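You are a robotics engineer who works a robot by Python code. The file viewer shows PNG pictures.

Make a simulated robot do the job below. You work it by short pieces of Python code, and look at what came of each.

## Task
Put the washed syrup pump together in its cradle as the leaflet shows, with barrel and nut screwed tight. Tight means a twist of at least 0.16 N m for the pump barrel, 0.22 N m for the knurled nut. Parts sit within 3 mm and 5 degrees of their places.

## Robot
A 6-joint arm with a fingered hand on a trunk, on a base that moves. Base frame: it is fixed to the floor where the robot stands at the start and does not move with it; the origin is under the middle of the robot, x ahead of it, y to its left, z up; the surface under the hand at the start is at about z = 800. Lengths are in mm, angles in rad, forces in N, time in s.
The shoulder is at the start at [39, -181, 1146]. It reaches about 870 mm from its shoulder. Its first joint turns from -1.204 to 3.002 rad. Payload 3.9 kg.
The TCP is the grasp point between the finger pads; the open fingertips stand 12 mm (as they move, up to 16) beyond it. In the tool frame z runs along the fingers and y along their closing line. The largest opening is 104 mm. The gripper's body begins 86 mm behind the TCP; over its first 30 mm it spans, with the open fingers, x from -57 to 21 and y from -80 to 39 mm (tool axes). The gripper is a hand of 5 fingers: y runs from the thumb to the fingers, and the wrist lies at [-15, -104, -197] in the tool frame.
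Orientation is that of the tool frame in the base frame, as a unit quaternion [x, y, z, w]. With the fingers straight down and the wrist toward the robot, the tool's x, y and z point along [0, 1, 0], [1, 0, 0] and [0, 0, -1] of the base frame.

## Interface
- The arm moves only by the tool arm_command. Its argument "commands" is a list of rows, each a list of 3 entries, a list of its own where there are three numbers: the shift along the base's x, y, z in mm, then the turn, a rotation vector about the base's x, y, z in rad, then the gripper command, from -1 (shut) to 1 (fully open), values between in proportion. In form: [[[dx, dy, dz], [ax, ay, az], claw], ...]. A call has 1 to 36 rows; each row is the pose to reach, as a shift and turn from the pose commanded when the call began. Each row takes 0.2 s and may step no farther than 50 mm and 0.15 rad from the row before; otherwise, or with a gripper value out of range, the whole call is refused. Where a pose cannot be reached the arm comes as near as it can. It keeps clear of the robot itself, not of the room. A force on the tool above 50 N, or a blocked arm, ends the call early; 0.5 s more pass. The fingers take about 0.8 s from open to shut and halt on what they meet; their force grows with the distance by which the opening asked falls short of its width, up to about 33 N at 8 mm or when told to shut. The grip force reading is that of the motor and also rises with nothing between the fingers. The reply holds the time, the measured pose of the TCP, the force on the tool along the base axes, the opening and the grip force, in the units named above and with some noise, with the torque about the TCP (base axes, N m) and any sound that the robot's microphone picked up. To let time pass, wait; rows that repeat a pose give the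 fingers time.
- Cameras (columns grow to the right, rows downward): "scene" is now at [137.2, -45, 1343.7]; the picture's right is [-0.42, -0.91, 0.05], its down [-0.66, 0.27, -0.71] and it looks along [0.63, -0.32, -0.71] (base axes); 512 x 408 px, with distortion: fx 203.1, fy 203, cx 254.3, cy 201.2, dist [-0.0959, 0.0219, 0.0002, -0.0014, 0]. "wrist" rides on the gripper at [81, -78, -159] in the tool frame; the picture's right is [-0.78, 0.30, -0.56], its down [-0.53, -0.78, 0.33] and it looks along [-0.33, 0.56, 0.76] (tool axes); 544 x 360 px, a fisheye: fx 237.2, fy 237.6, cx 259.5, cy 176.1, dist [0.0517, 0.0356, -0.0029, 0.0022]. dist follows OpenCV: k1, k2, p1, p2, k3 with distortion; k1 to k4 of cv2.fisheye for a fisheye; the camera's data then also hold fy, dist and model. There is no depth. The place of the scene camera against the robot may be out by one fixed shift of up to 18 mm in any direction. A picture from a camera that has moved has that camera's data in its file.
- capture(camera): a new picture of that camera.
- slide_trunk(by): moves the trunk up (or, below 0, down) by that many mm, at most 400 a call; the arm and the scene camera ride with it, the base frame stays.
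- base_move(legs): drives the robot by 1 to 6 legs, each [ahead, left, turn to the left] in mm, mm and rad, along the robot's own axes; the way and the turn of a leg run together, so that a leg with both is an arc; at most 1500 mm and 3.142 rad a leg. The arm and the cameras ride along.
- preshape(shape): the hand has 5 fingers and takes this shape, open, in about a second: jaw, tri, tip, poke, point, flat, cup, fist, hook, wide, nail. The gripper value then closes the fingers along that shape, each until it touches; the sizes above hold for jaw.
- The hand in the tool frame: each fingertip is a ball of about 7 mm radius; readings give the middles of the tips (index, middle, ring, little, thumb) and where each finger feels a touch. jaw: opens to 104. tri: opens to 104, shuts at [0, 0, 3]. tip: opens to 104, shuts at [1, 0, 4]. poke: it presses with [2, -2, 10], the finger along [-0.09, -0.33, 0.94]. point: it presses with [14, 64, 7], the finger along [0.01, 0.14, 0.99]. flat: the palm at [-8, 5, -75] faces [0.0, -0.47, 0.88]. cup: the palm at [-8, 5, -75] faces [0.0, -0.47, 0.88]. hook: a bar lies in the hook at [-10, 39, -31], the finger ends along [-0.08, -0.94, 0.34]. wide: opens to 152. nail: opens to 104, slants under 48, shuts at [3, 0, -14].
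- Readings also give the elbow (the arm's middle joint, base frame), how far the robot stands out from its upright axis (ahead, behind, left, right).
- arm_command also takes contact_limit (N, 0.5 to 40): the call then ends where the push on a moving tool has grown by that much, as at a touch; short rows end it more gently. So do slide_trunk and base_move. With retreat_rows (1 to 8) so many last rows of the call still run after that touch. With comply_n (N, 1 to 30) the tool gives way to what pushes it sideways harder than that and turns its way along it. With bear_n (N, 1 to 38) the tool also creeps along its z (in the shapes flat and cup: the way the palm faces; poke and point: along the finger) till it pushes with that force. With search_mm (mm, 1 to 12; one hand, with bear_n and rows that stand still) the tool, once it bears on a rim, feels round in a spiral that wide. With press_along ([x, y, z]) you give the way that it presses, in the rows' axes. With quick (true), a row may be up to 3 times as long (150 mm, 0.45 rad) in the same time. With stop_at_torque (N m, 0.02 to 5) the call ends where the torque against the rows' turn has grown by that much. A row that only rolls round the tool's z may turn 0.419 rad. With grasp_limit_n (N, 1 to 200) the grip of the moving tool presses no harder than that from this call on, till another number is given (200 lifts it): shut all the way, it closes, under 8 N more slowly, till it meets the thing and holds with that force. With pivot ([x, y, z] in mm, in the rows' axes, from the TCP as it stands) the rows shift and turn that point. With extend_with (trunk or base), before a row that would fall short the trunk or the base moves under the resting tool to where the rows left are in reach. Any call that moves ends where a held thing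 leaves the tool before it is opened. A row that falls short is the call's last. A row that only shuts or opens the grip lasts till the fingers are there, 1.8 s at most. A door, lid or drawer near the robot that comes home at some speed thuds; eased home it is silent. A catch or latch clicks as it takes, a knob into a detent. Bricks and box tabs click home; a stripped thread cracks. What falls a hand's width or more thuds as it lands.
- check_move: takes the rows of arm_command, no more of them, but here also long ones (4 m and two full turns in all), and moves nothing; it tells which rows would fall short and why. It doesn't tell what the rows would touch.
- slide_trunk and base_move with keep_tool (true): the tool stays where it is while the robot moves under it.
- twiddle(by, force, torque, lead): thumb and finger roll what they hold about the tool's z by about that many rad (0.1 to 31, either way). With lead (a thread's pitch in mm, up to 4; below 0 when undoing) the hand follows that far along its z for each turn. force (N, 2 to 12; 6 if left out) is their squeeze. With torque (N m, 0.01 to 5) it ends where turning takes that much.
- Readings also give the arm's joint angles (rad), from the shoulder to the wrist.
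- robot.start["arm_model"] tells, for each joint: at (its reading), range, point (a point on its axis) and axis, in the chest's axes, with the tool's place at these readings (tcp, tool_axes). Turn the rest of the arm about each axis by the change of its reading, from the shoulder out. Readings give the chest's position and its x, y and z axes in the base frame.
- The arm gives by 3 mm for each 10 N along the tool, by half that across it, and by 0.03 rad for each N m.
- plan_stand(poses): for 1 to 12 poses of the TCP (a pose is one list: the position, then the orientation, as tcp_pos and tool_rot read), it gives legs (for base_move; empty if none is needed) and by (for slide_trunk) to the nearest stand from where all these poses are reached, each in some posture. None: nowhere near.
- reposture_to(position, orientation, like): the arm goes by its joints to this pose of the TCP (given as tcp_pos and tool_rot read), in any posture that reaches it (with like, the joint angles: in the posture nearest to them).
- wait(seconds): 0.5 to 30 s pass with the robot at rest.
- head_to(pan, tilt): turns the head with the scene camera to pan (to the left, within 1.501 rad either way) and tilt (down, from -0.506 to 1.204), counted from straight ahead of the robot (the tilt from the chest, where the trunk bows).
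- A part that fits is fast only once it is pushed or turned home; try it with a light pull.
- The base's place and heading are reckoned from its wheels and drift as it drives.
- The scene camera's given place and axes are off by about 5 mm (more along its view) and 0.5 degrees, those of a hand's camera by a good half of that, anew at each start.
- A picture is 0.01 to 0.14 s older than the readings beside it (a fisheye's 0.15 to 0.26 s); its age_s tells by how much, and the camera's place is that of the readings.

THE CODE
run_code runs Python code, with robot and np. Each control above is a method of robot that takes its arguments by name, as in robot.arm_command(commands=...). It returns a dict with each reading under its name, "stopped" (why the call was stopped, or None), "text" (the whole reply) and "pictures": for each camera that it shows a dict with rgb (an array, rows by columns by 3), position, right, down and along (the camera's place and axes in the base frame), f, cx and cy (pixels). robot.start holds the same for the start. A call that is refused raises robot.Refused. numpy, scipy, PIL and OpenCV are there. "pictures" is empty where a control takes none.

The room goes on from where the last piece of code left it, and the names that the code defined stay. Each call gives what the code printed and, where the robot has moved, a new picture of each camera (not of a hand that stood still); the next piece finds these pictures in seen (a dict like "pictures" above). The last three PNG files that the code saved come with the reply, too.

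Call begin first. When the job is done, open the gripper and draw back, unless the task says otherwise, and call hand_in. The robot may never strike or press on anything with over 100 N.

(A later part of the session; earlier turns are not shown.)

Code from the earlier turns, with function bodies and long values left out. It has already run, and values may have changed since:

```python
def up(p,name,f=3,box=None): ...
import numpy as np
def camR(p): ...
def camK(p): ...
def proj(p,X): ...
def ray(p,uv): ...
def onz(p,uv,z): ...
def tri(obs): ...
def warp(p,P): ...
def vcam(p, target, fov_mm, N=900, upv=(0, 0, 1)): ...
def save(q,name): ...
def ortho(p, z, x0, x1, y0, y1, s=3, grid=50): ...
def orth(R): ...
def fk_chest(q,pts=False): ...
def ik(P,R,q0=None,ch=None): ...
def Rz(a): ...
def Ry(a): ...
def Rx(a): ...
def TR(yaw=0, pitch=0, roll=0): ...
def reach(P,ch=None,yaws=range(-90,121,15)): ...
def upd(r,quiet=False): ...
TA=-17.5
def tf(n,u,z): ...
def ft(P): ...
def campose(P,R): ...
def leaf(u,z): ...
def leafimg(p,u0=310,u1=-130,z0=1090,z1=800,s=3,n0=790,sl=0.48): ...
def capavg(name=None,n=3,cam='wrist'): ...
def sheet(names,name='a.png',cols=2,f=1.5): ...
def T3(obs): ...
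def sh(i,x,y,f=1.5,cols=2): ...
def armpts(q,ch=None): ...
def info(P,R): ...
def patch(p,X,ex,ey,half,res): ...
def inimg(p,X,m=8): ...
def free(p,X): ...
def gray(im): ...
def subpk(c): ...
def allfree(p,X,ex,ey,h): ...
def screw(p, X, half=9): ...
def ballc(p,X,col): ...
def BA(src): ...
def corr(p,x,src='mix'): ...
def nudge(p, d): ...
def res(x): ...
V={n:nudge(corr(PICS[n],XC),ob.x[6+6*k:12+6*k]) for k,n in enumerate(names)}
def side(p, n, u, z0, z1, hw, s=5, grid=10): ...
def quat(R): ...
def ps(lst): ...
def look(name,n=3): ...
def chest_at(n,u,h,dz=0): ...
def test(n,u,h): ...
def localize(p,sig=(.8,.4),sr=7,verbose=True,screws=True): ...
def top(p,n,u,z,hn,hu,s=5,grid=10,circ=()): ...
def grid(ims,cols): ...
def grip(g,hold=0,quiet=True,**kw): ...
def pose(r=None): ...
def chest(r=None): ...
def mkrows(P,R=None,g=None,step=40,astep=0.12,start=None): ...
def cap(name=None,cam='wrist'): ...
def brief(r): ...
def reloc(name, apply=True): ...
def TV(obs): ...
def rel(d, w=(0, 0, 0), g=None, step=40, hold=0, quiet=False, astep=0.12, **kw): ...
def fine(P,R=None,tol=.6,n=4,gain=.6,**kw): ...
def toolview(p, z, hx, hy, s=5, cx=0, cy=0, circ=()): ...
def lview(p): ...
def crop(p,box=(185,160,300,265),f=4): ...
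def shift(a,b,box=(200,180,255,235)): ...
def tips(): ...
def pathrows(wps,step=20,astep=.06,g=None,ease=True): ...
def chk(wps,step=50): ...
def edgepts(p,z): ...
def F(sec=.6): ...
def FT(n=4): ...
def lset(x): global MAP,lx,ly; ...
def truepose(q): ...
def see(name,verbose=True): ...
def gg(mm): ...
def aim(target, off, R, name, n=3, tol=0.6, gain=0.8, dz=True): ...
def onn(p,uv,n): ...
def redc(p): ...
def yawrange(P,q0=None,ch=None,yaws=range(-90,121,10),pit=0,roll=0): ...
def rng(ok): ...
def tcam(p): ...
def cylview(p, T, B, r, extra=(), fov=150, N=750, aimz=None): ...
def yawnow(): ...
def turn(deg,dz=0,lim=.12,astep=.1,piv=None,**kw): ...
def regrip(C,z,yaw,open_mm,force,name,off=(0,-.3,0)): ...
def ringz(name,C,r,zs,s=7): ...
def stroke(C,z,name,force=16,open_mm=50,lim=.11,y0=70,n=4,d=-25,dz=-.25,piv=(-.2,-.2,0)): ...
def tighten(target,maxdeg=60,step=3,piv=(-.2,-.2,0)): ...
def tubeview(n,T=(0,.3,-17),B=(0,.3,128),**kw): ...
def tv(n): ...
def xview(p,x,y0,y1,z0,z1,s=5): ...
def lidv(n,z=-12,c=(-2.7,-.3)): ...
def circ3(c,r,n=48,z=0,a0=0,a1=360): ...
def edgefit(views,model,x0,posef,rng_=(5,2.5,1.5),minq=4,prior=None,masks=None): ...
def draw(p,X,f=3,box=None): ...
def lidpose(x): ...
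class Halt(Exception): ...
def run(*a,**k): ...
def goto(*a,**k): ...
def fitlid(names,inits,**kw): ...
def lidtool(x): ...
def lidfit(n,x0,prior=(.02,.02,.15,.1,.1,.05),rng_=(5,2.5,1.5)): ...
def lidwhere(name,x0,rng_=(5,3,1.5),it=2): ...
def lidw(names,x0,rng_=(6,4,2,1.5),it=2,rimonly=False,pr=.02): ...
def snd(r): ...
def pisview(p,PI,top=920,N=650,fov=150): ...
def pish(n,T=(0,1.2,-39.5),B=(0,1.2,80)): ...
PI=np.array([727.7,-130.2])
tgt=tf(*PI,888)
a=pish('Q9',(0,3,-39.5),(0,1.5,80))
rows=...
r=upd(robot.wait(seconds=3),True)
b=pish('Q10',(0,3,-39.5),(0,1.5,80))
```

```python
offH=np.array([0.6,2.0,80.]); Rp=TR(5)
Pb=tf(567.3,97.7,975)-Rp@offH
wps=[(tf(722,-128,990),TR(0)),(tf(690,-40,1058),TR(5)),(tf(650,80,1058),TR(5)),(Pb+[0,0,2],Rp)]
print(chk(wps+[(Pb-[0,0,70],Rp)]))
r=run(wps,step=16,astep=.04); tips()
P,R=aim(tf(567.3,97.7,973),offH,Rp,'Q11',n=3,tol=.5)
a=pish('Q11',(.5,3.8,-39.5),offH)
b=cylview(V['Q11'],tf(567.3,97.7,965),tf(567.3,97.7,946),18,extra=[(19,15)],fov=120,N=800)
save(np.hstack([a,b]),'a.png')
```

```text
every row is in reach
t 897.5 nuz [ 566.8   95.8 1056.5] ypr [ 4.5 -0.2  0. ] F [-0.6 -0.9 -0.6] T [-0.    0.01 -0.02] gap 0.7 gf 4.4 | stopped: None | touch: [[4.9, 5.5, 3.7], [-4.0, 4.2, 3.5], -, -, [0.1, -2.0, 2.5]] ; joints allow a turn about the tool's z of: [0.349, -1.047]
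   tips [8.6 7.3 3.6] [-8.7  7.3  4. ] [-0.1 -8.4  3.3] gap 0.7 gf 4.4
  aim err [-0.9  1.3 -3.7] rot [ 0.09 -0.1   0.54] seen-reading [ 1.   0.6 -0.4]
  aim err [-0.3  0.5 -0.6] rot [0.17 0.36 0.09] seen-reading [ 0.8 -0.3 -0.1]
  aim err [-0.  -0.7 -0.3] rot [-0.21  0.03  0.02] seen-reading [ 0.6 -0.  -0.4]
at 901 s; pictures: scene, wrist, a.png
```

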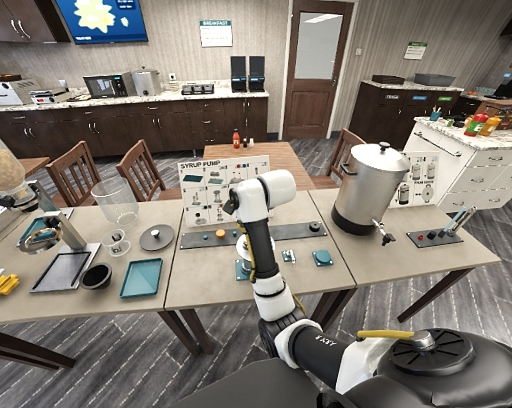

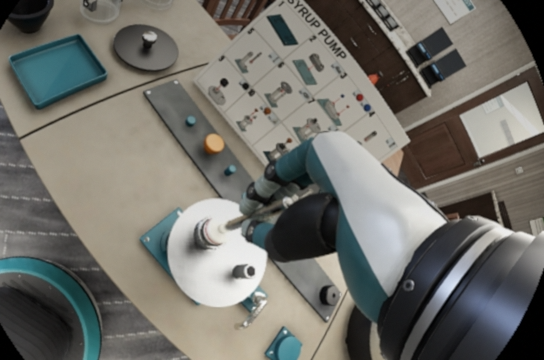

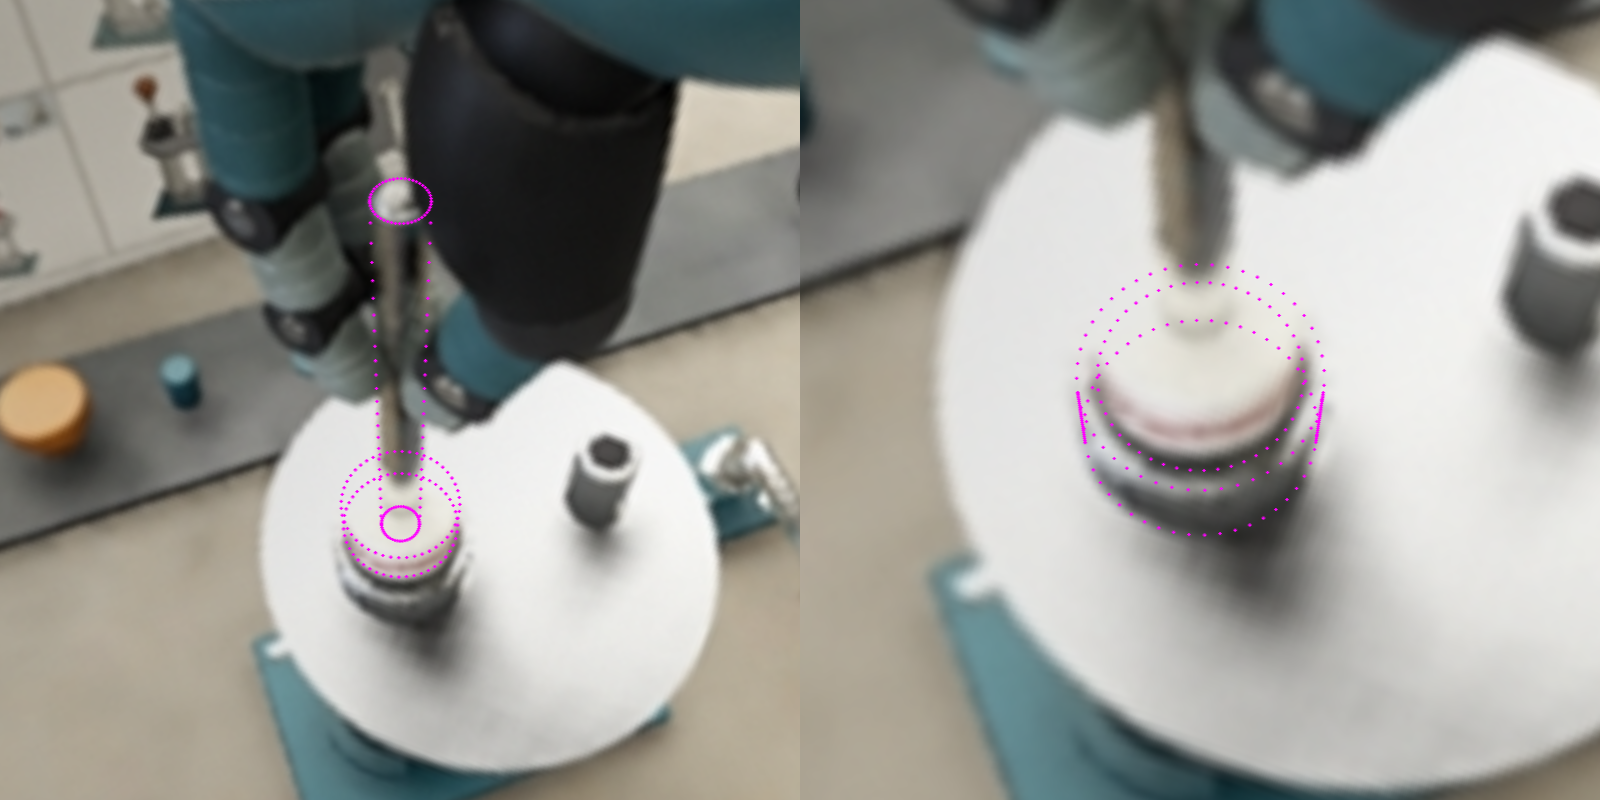

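```python
r=rel((0,-0.3,-4),hold=1,quiet=True)
r=rel((0,0,-14),step=1,contact_limit=1.8); print(snd(r))
print(FT(2)); tips()
P,R=see('Q12')
a=pish('Q12',(.5,3.8,-39.5),offH)
b=cylview(V['Q12'],tf(567.3,97.7,965),tf(567.3,97.7,946),18,extra=[(19,15)],fov=120,N=800)
save(np.hstack([a,b]),'a.png')
```

```text
t 904.3 nuz [ 565.3   96.3 1035.9] ypr [5.  0.  0.2] F [-1.   0.3 -1.7] T [-0.01 -0.    0.01] gap 0.7 gf 4.5 | stopped: None | touch: [[4.5, 5.4, 3.6], [-3.9, 4.1, 3.8], -, -, [0.0, -2.4, 2.9]] ; joints allow a turn about the tool's z of: [0.349, -1.222]
[]
(array([-0.05,  0.07, -0.5 ]), array([0.003, 0.006, 0.005]))
   tips [8.6 7.3 3.6] [-8.7  7.3  4. ] [-0.1 -8.4  3.3] gap 0.7 gf 4.6
loc: leaflet 103 screws 1 shift(n,u,z) [ 0.3  0.1 -0.4] rot deg [ 0.05  0.02 -0.08] rms 0.07
  seen tcp [ 565.7   95.4 1036.2] ypr [4.99 0.03 0.22] minus reading [ 0.4 -1.   0.3]
at 906 s; pictures: scene, wrist, a.png
```

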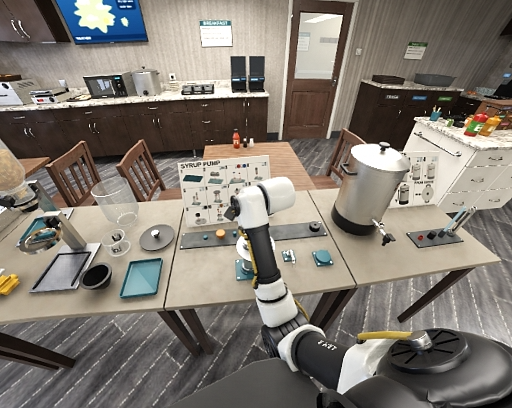

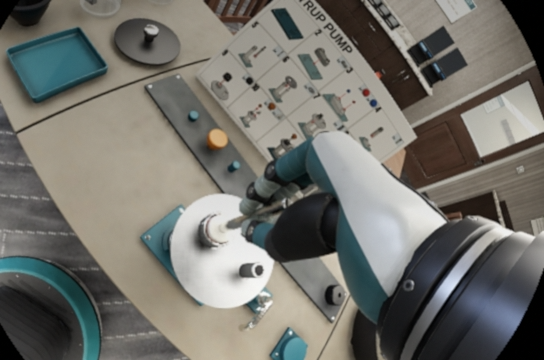

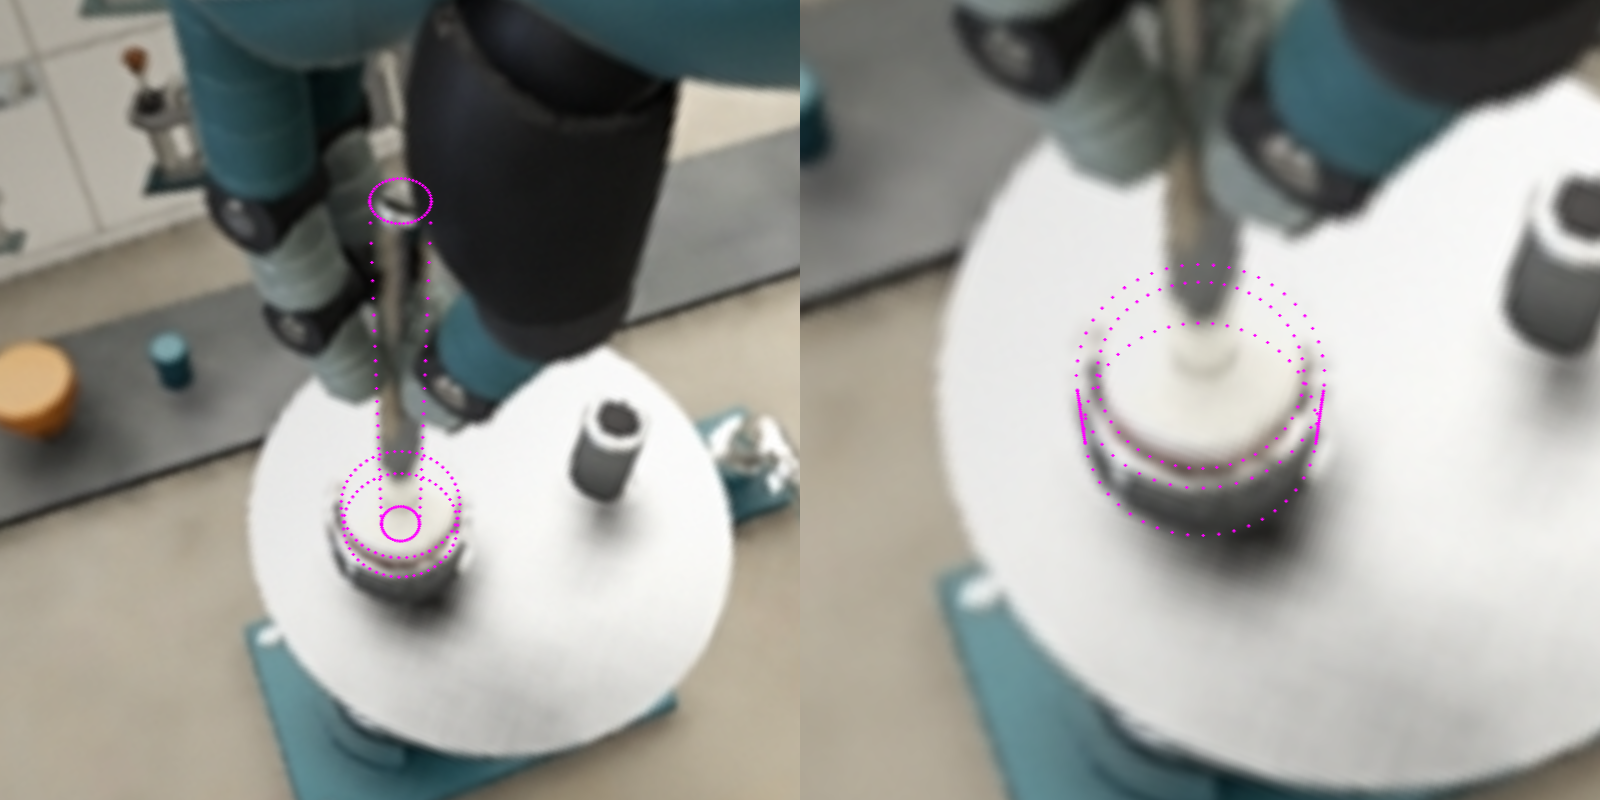

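```python
r=rel((-0.9,0.5,-20),step=2,contact_limit=2); print(snd(r))
print(FT(1))
if not r['stopped']:
    P,R=aim(tf(567.3,97.7,1013),(0.5,3.2,3),Rp,'Q13',n=2,tol=.8)
    r=rel((0,0,-34),step=1.5,contact_limit=2); print(snd(r))
print(FT(2)); tips()
P,R=see('Q14')
a=pish('Q14',(.5,3.8,-39.5),offH)
b=cylview(V['Q14'],tf(567.3,97.7,965),tf(567.3,97.7,946),18,extra=[(19,15)],fov=120,N=800)
save(np.hstack([a,b]),'a.png')
```

```text
t 908.5 nuz [ 563.4   95.2 1016.4] ypr [5.  0.  0.2] F [ 0.2  0.2 -0.9] T [-0.04  0.02  0.01] gap 0.0 gf 4.7 | stopped: None | touch: [[5.3, 5.4, 3.4], [-4.1, 3.6, 3.8], -, -, [0.0, -2.0, 2.5]] ; joints allow a turn about the tool's z of: [0.175, -1.222]
[]
(array([ 0.15,  0.03, -0.88]), array([ 0.012, -0.038,  0.01 ]))
  aim err [ 0.3 -0.2 -0.5] rot [-0.21  0.    0.02] seen-reading [ 0.8  1.  -0.1]
t 913.2 nuz [565.3  96.3 996.9] ypr [5.  0.  0.2] F [ 0.   0.3 -0.7] T [ 0.03 -0.    0.03] gap 1.2 gf 4.6 | stopped: stopped in row 16: the force on the tool changed by as much as was asked; the commanded pose now lies on the row's line, as far along as the tool got | touch: [[5.3, 4.7, 3.9], [-3.6, 3.3, 3.2], -, -, [0.3, -2.1, 3.3]] ; joints allow a turn about the tool's z of: [0.175, -1.222] ; stopped in row 16: the force on the tool changed by as much as was asked; the commanded pose now lies on the row's line, as far along as the tool got
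[('stopped in row 16', "the force on the tool changed by as much as was asked; the commanded pose now lies on the row's line, as far along as the tool got")]
(array([-0.05, -0.2 , -0.25]), array([-0.021, -0.001,  0.   ]))
   tips [8.6 7.3 3.6] [-8.7  7.3  4. ] [-0.2 -8.1  3. ] gap 1.2 gf 4.5
loc: leaflet 108 screws 1 shift(n,u,z) [ 0.3 -0.1 -0.1] rot deg [ 0.02 -0.02 -0.03] rms 0.07
  seen tcp [565.8  96.1 996.7] ypr [4.98 0.07 0.21] minus reading [ 0.5 -0.3 -0.2]
at 915 s; pictures: scene, wrist, a.png
```

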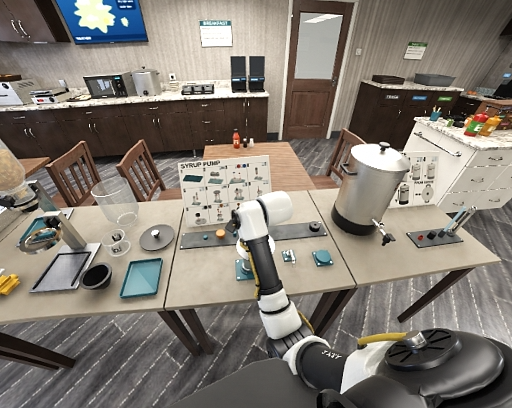

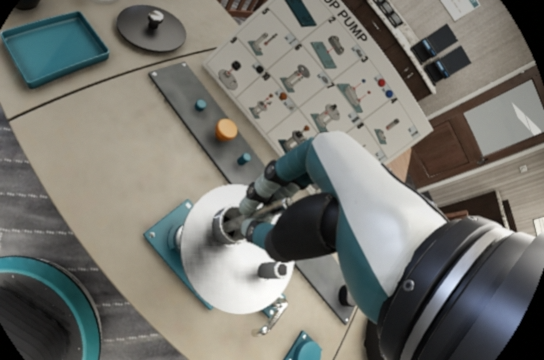

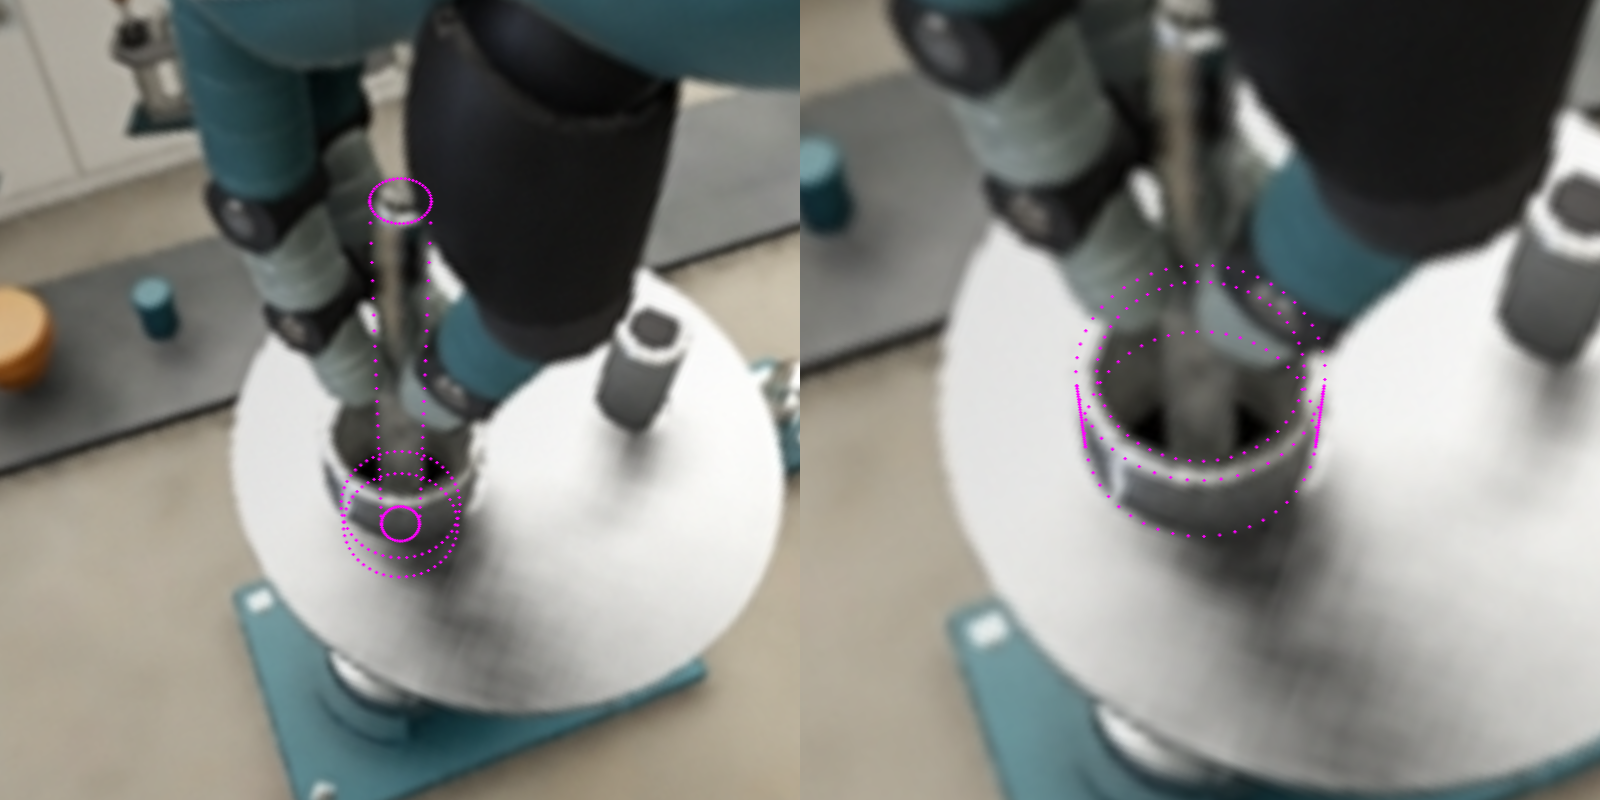

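```python
for k in range(4):
    r=rel((0,0,-1),hold=1,quiet=True); f,t=FT(2); print(ft(pose()[0]).round(1),f,snd(r))
    if f[2]>3: break
P,R=see('Q15')
a=pish('Q15',(.5,3.8,-39.5),offH); save(a,'a.png')
```

```text
[563.4  96.4 996.7] [ 0.16 -0.07  1.04] []
[564.2  95.7 996.1] [0.16 0.02 3.26] []
loc: leaflet 108 screws 1 shift(n,u,z) [ 0.7 -0.1 -0.1] rot deg [ 0.02 -0.03  0.02] rms 0.07
  seen tcp [565.2  95.6 995.8] ypr [5.02 0.2  0.19] minus reading [ 1.  -0.1 -0.3]
at 918 s; pictures: scene, wrist, a.png
```

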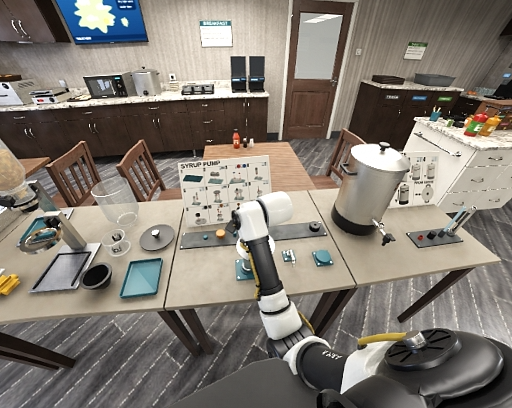

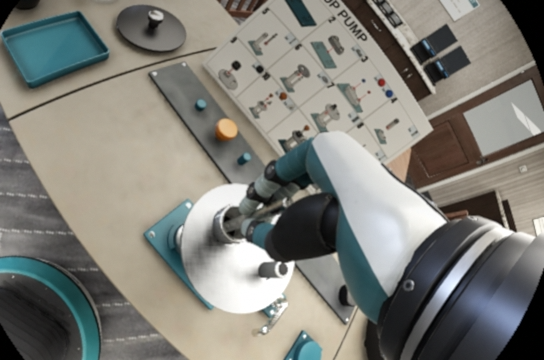

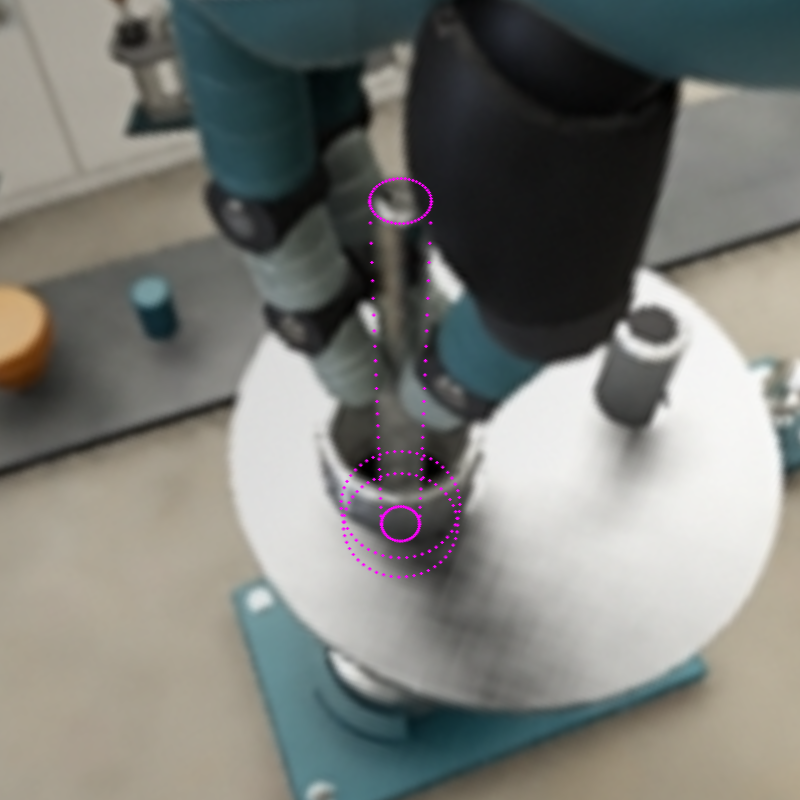

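```python
r=rel((0,0,1.5),hold=1,quiet=True)
r=grip(gg(10),hold=1); r=grip(gg(34),hold=2); print(snd(r))
P,R=see('Q16')
r=rel((0,0,62),step=10,hold=1)
P,R=see('Q17')
def rodview(p,c=(567.3,97.7),top=1035.5,N=700,fov=130): return cylview(p,tf(*c,top),tf(567.3,97.7,965),5,extra=[(0,15),(0,18)],fov=fov,N=N)
r=run([(tf(600,70,1058),TR(-35))],step=20,astep=.1)
P,R=see('Q18')
save(np.hstack([rodview(V[n],N=560) for n in ('Q16','Q17','Q18')]),'a.png')
```

```text
[]
loc: leaflet 108 screws 2 shift(n,u,z) [ 0.1  0.  -0.3] rot deg [ 0.03  0.01 -0.04] rms 0.07
  seen tcp [564.4  96.1 995.4] ypr [5.01 0.07 0.22] minus reading [-0.4 -0.7 -0.5]
t 923.8 nuz [ 563.3   95.1 1057.8] ypr [5.  0.1 0.2] F [-0.9  0.6  0.3] T [ 0.01  0.01 -0.03] gap 35.5 gf 0.2 | stopped: None | joints allow a turn about the tool's z of: [0.349, -1.047]
loc: leaflet 101 screws 1 shift(n,u,z) [ 0.   0.4 -0.1] rot deg [ 0.05  0.   -0.05] rms 0.08
  seen tcp [ 563.8   95.  1057.8] ypr [5.01 0.1  0.21] minus reading [ 0.5  0.  -0.1]
t 926.6 nuz [ 601.8   71.5 1057.4] ypr [-34.8  -0.1   0.1] F [-0.3  0.5 -0.1] T [0.01 0.01 0.  ] gap 35.5 gf 0.1 | stopped: None | joints allow a turn about the tool's z of: [0.873, -1.92]
loc: leaflet 94 screws 2 shift(n,u,z) [-0.6 -0.1  0.4] rot deg [ 0.07  0.02 -0.1 ] rms 0.08
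  seen tcp [ 601.1   71.6 1058.3] ypr [-34.79   0.07   0.01] minus reading [-0.7  0.1  1. ]
at 927 s; pictures: scene, wrist, a.png
```

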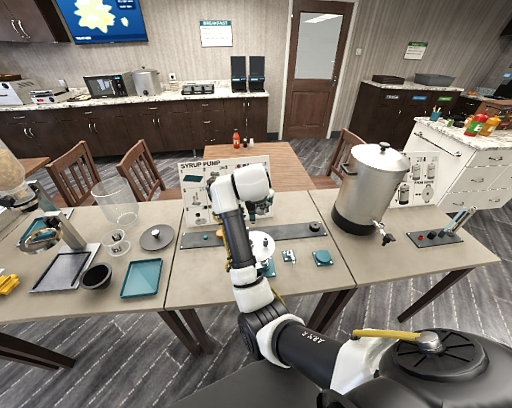

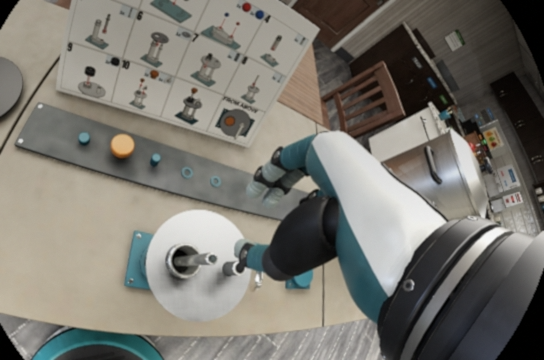

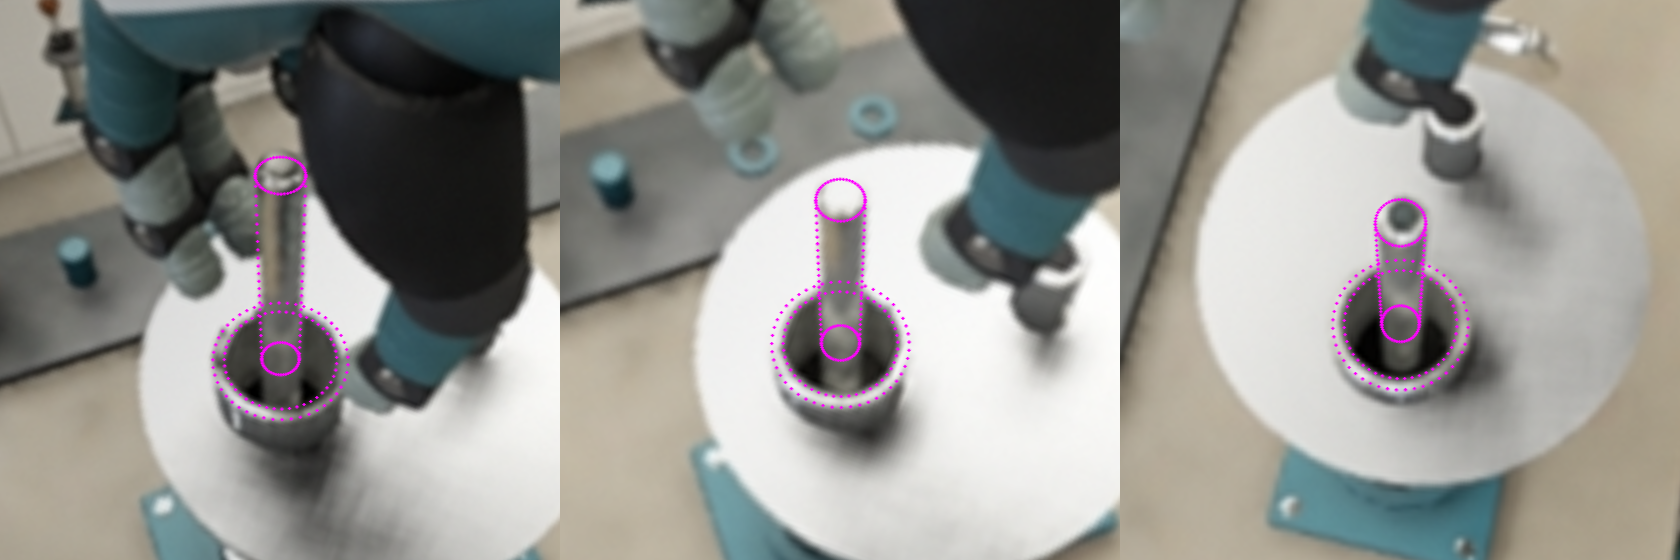

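```python
NU=np.array([737.,-229.])
r=run([(tf(650,-40,1050),TR(-25)),(tf(710,-205,930),TR(-20))],step=30,astep=.1,g=gg(68))
P,R=see('N0')
r=run([(tf(*NU,870),TR(-22))],step=20,astep=.1)
P,R=see('N1')
def nutview(p,c,z1=834,z0=808,r=23.5,N=700,fov=110): return cylview(p,tf(*c,z1),tf(*c,z0),r,extra=[(z1-z0,5.7)],fov=fov,N=N)
save(np.hstack([nutview(V[n],NU) for n in ('N0','N1')]),'a.png')
print(chk([(tf(*NU,828),TR(-22))]))
```

```text
t 930.5 nuz [ 709.2 -204.6  931.8] ypr [-20.5  -0.    0.2] F [-0.1 -0.3 -1.4] T [-0.    0.01 -0.01] gap 67.9 gf 0.1 | stopped: None | joints allow a turn about the tool's z of: [1.571, -0.873]
loc: leaflet 8 screws 0 shift(n,u,z) [0.7 0.2 0.1] rot deg [ 0.04 -0.07 -0.07] rms 0.18
  seen tcp [ 711.8 -205.6  930.4] ypr [-19.88   0.     0.16] minus reading [ 0.9  0.1 -0.1]
t 932.6 nuz [ 735.4 -226.6  870.4] ypr [-22.   -0.2   0.1] F [-0.4 -0.5 -0.4] T [ 0.02  0.03 -0.01] gap 67.9 gf 0.2 | stopped: None | joints allow a turn about the tool's z of: [1.047, -0.349]
no landmarks
  seen tcp [ 735.8 -227.1  869.6] ypr [-21.99  -0.16  -0.08] minus reading [ 0.6 -0.4 -0.8]
every row is in reach
at 933 s; pictures: scene, wrist, a.png
```

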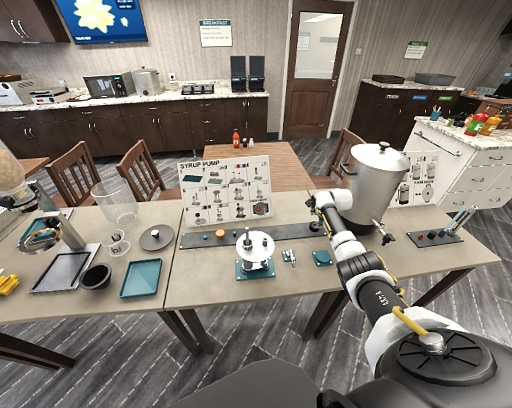

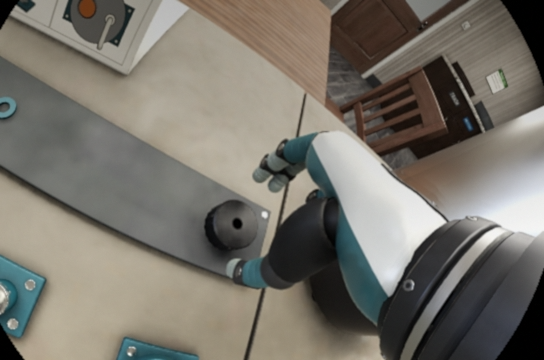

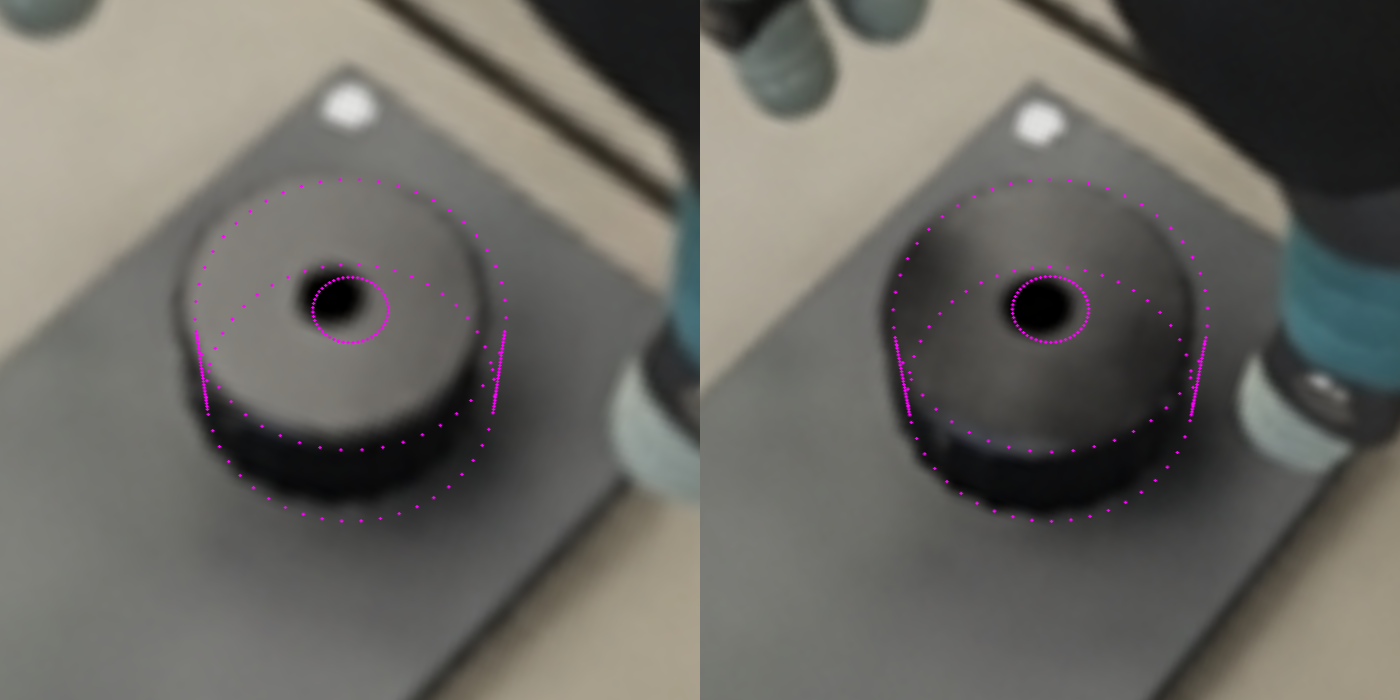

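```python
def darkc(p,C,rad=9,s=8):
    ns=np.arange(rad,-rad,-1/s); us=np.arange(rad,-rad,-1/s)
    Pn=np.stack(np.broadcast_arrays(C[0]+ns[:,None],C[1]+us[None,:],C[2]+0.),-1)
    g=warp(p,Pn@Rz(TA).T).astype(float).mean(2); lo=g.min(); hi=np.percentile(g,85)
    w=np.clip((hi*0.6+lo*0.4-g),0,None); w=np.minimum(w,w.max()*.6)
    return (Pn*w[...,None]).sum((0,1))/w.sum()
A=np.zeros((3,3)); b=np.zeros(3)
for n in ('Q1','Q2','Q4','Q9','N0','N1'):
    c=darkc(V[n],(738.5,-227.5,834)); c=darkc(V[n],c); o=ft(V[n]['position']); d=(c-o)/np.linalg.norm(c-o)
    print(n,c.round(1),d.round(2)); M=np.eye(3)-np.outer(d,d); A+=M; b+=M@o
print(np.linalg.solve(A,b))
```

```text
Q1 [ 738.2 -228.   834. ] [ 0.3  -0.47 -0.83]
Q2 [ 738.2 -228.   834. ] [ 0.32 -0.45 -0.83]
Q4 [ 737.9 -228.   834. ] [ 0.38 -0.52 -0.77]
Q9 [ 738.  -227.9  834. ] [ 0.38 -0.51 -0.77]
N0 [ 740.6 -228.7  834. ] [ 0.35 -0.36 -0.87]
N1 [ 738.7 -228.1  834. ] [ 0.33 -0.38 -0.86]
[ 739.341 -229.102  832.242]
at 933 s; pictures: none, as the robot has not moved
```

```python
NU=np.array([739.0,-228.7])
a=np.hstack([nutview(V[n],NU,832.5,N=500) for n in ('Q9','Q2','N1')]); save(a,'a.png')
r=run([(tf(*NU,850),TR(-22))],step=10)
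P,R=aim(tf(*NU,850),(0,0,0),TR(-22),'N2',n=2)
r=rel((0,0,-20),step=4,contact_limit=2.5)
P,R=aim(tf(*NU,829.5),(0,0,0),TR(-22),'N3',n=2)
save(np.hstack([nutview(V[n],NU,832.5) for n in ('N2','N3')]),'b.png')
for n in ('N2','N3'):
    c=darkc(V[n],(*NU,832.5)); print(darkc(V[n],c).round(1))
```

```text
t 935.1 nuz [ 739.4 -230.9  848.2] ypr [-22.   -0.1   0.1] F [ 0.2 -0.  -0.3] T [0.   0.   0.01] gap 67.9 gf 0.2 | stopped: None | joints allow a turn about the tool's z of: [0.873, -0.175]
  aim err [-0.3  2.5  2.4] rot [ 0.06 -0.18 -0.03] seen-reading [ 0.  -0.2 -0.4]
  aim err [-0.7 -0.7 -0.6] rot [0.09 0.35 0.47] seen-reading [-0.1  0.1  0.7]
t 938.1 nuz [ 738.7 -228.6  830.2] ypr [-22.6   0.3  -0. ] F [-0.1 -0.   0.1] T [0.03 0.01 0.  ] gap 67.9 gf 0.0 | stopped: None | joints allow a turn about the tool's z of: [0.873, -0.175]
  aim err [ 0.  -0.5 -0.8] rot [0.17 0.25 0.49] seen-reading [ 0.2  0.7 -0.2]
  aim err [-0.3  0.4 -0.5] rot [ 0.09  0.14 -0.04] seen-reading [ 0.1  0.  -1. ]
[ 738.2 -229.7  832.5]
[ 736.7 -231.7  832.5]
at 940 s; pictures: scene, wrist, a.png, b.png
```

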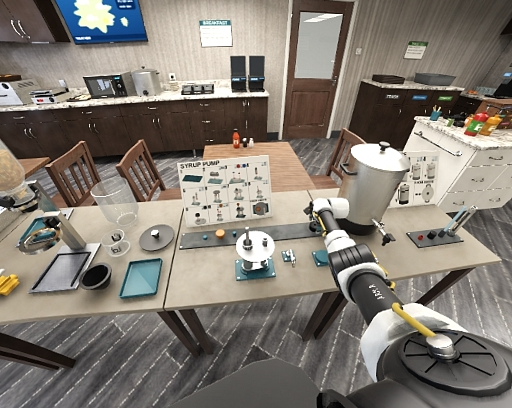

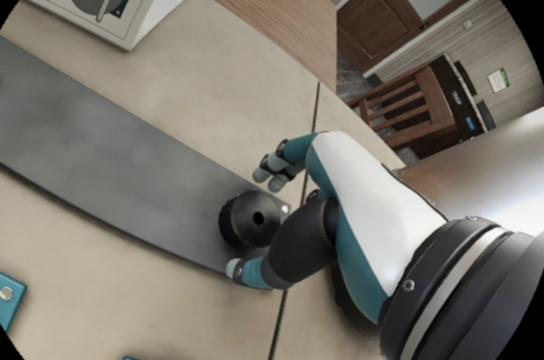

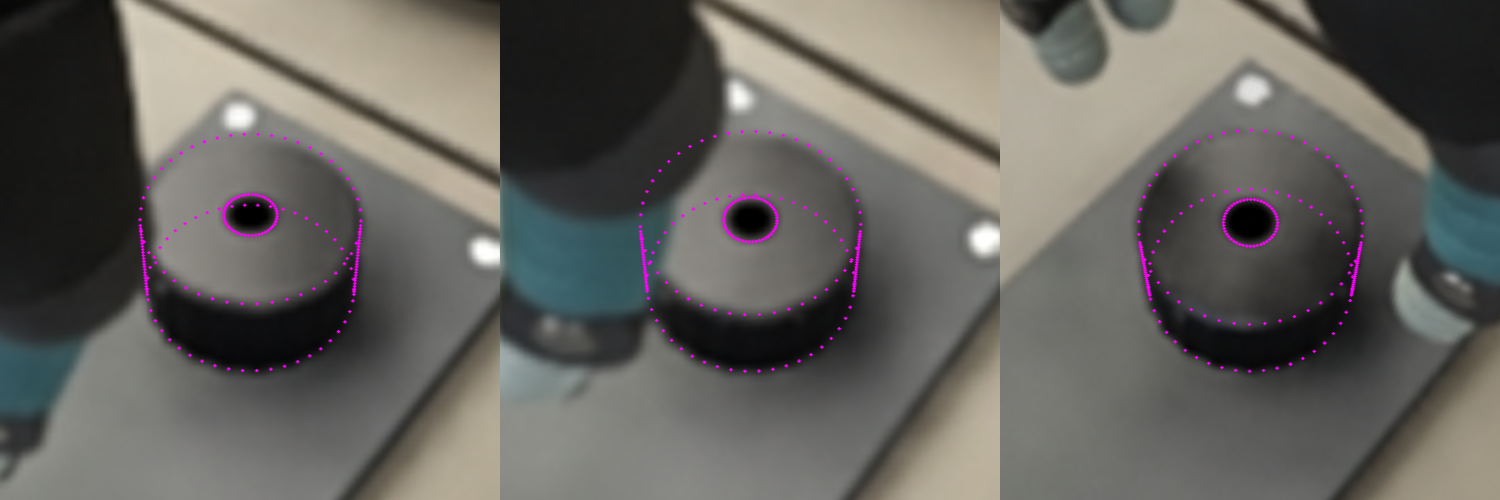

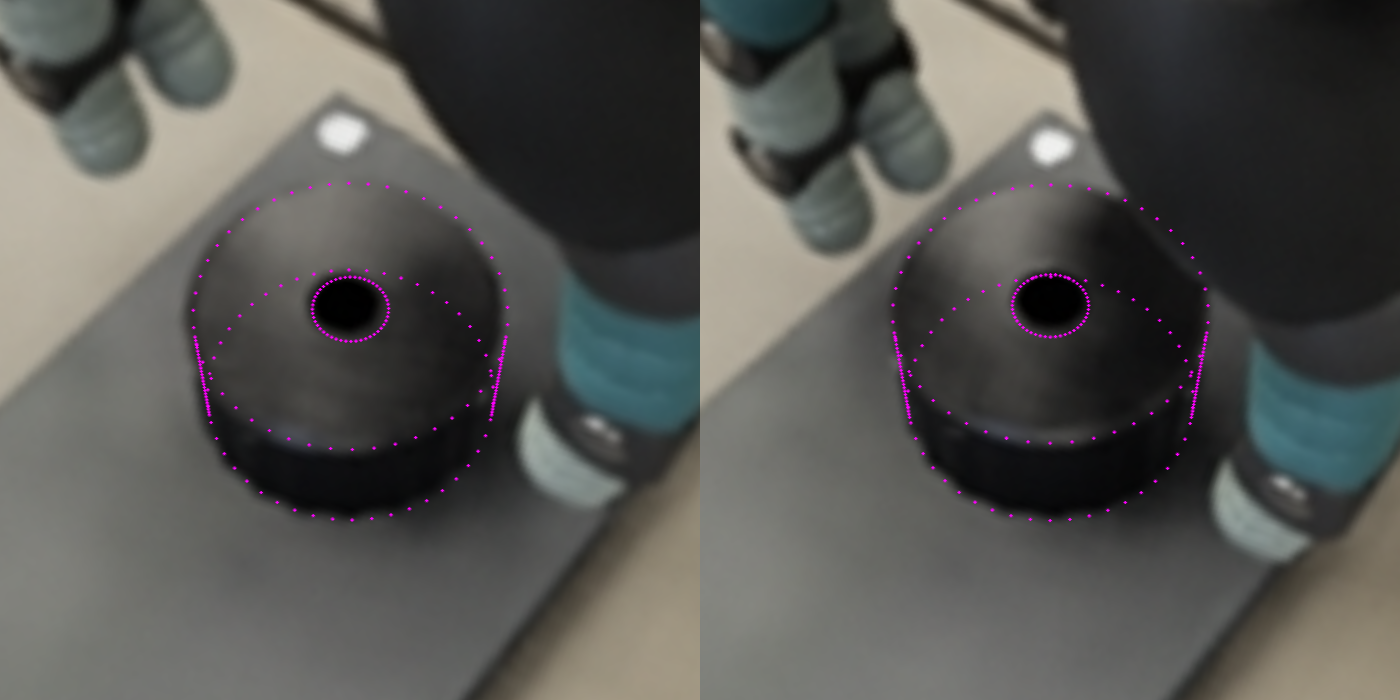

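```python
r=rel((0,0,-1),hold=1,quiet=True)
r=grip(gg(54),hold=1,grasp_limit_n=5)
r=grip(gg(34),hold=4,grasp_limit_n=5); tips(); print(r.get('touch'))
r=grip(gg(34),hold=6,grasp_limit_n=14); tips(); print(r.get('touch'),FT(1))
P,R=see('N4'); zt=ft(P)[2]-832.5; print(zt)
r=rel((0,0,8),step=3,hold=1); tips(); print(FT(2))
P,R=see('N5')
def nuth(n,T,B,N=700): return cylview(tcam(V[n]),np.array(T,float),np.array(B,float),23.5,extra=[(24.5,5.7)],fov=110,N=N)
save(np.hstack([nuth(n,(0,0,zt),(0,0,zt+24.5)) for n in ('N4','N5')]),'a.png')
```

```text
tips [ 9.3 26.4  4.2] [-8.9 25.8  3. ] [  0.  -30.7   3.2] gap 41.0 gf 5.2
[[9.0, 21.3, 3.5], [-6.9, 20.9, 3.1], None, None, [1.0, -25.0, 3.3]]
   tips [ 8.7 24.8  3.8] [-9.4 25.   3.5] [  0.9 -30.5   2.9] gap 38.4 gf 13.5
[[9.0, 20.9, 3.8], [-6.2, 20.3, 3.0], None, None, [1.1, -25.4, 2.9]] (array([ 0.2 , -0.29,  0.11]), array([ 0.003, -0.01 ,  0.01 ]))
no landmarks
  seen tcp [ 740.  -228.8  829.6] ypr [-21.97   0.16  -0.04] minus reading [-0.1  0.4 -0.3]
-2.8758286063157357
t 946.9 nuz [ 739.9 -227.6  837.1] ypr [-22.    0.1  -0.1] F [-0.2 -0.4 -0.7] T [ 0.   -0.01  0.  ] gap 38.4 gf 13.3 | stopped: None | touch: [[9.6, 21.7, 3.5], [-7.2, 21.0, 3.1], -, -, [0.6, -25.0, 2.0]] ; joints allow a turn about the tool's z of: [0.873, -0.175]
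   tips [ 8.7 24.8  3.8] [-8.3 25.3  4.3] [  0.9 -30.5   2.9] gap 38.4 gf 13.3
(array([ 0.  , -0.04, -0.08]), array([0.013, 0.025, 0.03 ]))
no landmarks
  seen tcp [ 740.4 -228.2  836.8] ypr [-21.97   0.15  -0.05] minus reading [ 0.7 -0.3 -0.2]
at 948 s; pictures: scene, wrist, a.png
```

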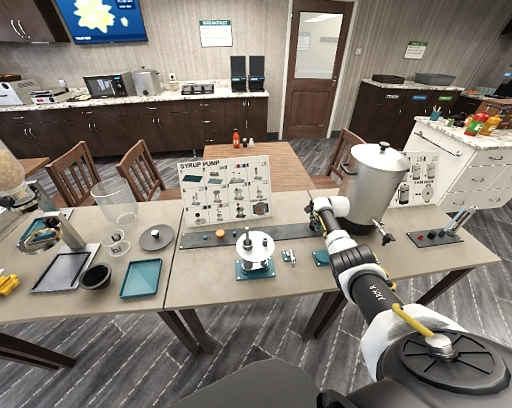

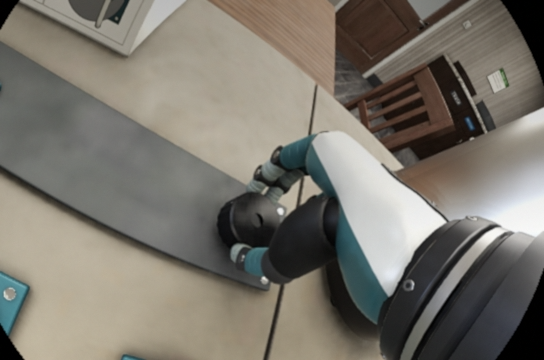

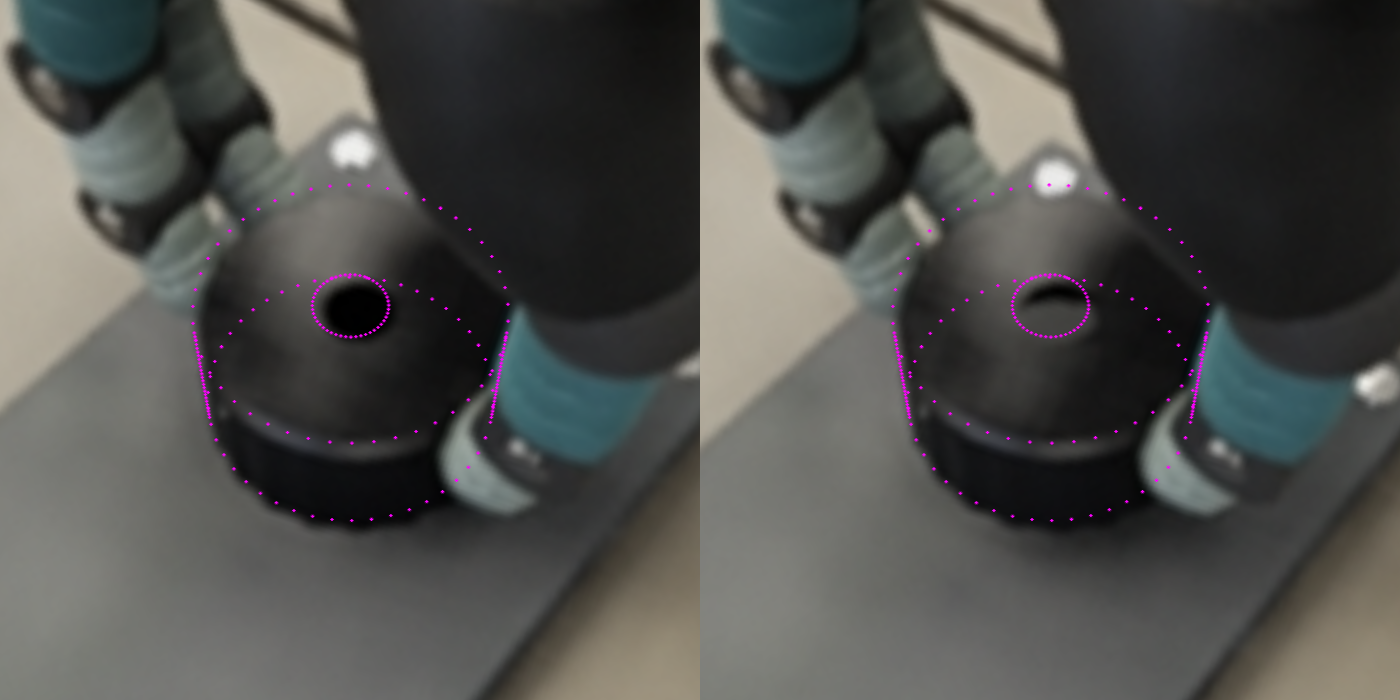

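```python
offN=np.array([0.4,-1.65,-2.9]); Rp=TR(5)
Pb=tf(567.4,97.5,1036+24.5+8)-Rp@offN
wps=[(tf(730,-220,900),TR(-22)),(tf(690,-100,1020),TR(-10)),(tf(650,50,1068),TR(5)),(Pb,Rp)]
print(chk(wps+[(Pb-[0,0,95],Rp)]))
r=run(wps,step=22,astep=.05); tips()
P,R=aim(tf(567.4,97.5,1036+24.5+5),offN,Rp,'N6',n=3,tol=.5)
a=nuth('N6',offN,offN+[0,0,24.5])
b=rodview(V['N6'],(567.4,97.5),1036)
save(np.hstack([a,b]),'a.png')
```

```text
every row is in reach
t 954.1 nuz [ 567.    97.6 1066.8] ypr [ 5.  -0.2  0.2] F [-0.3  0.1 -0.5] T [-0.04 -0.01  0.01] gap 38.3 gf 12.6 | stopped: None | touch: [[8.8, 20.5, 3.6], [-6.9, 21.0, 3.9], -, -, [0.4, -25.0, 3.2]] ; joints allow a turn about the tool's z of: [0.349, -1.047]
   tips [ 8.7 24.8  3.8] [-8.3 25.3  4.3] [  0.9 -30.5   2.9] gap 38.3 gf 12.6
  aim err [ 0.7  0.  -3.2] rot [-0.05 -0.19  0.07] seen-reading [-0.3  0.8  0.2]
  aim err [0.1 0.8 0.1] rot [-0.07 -0.18  0.05] seen-reading [ 0.1 -0.1 -0.2]
  aim err [ 0.3  0.1 -0.6] rot [-0.04  0.16  0.07] seen-reading [ 0.2 -0.6  0.3]
at 958 s; pictures: scene, wrist, a.png
```

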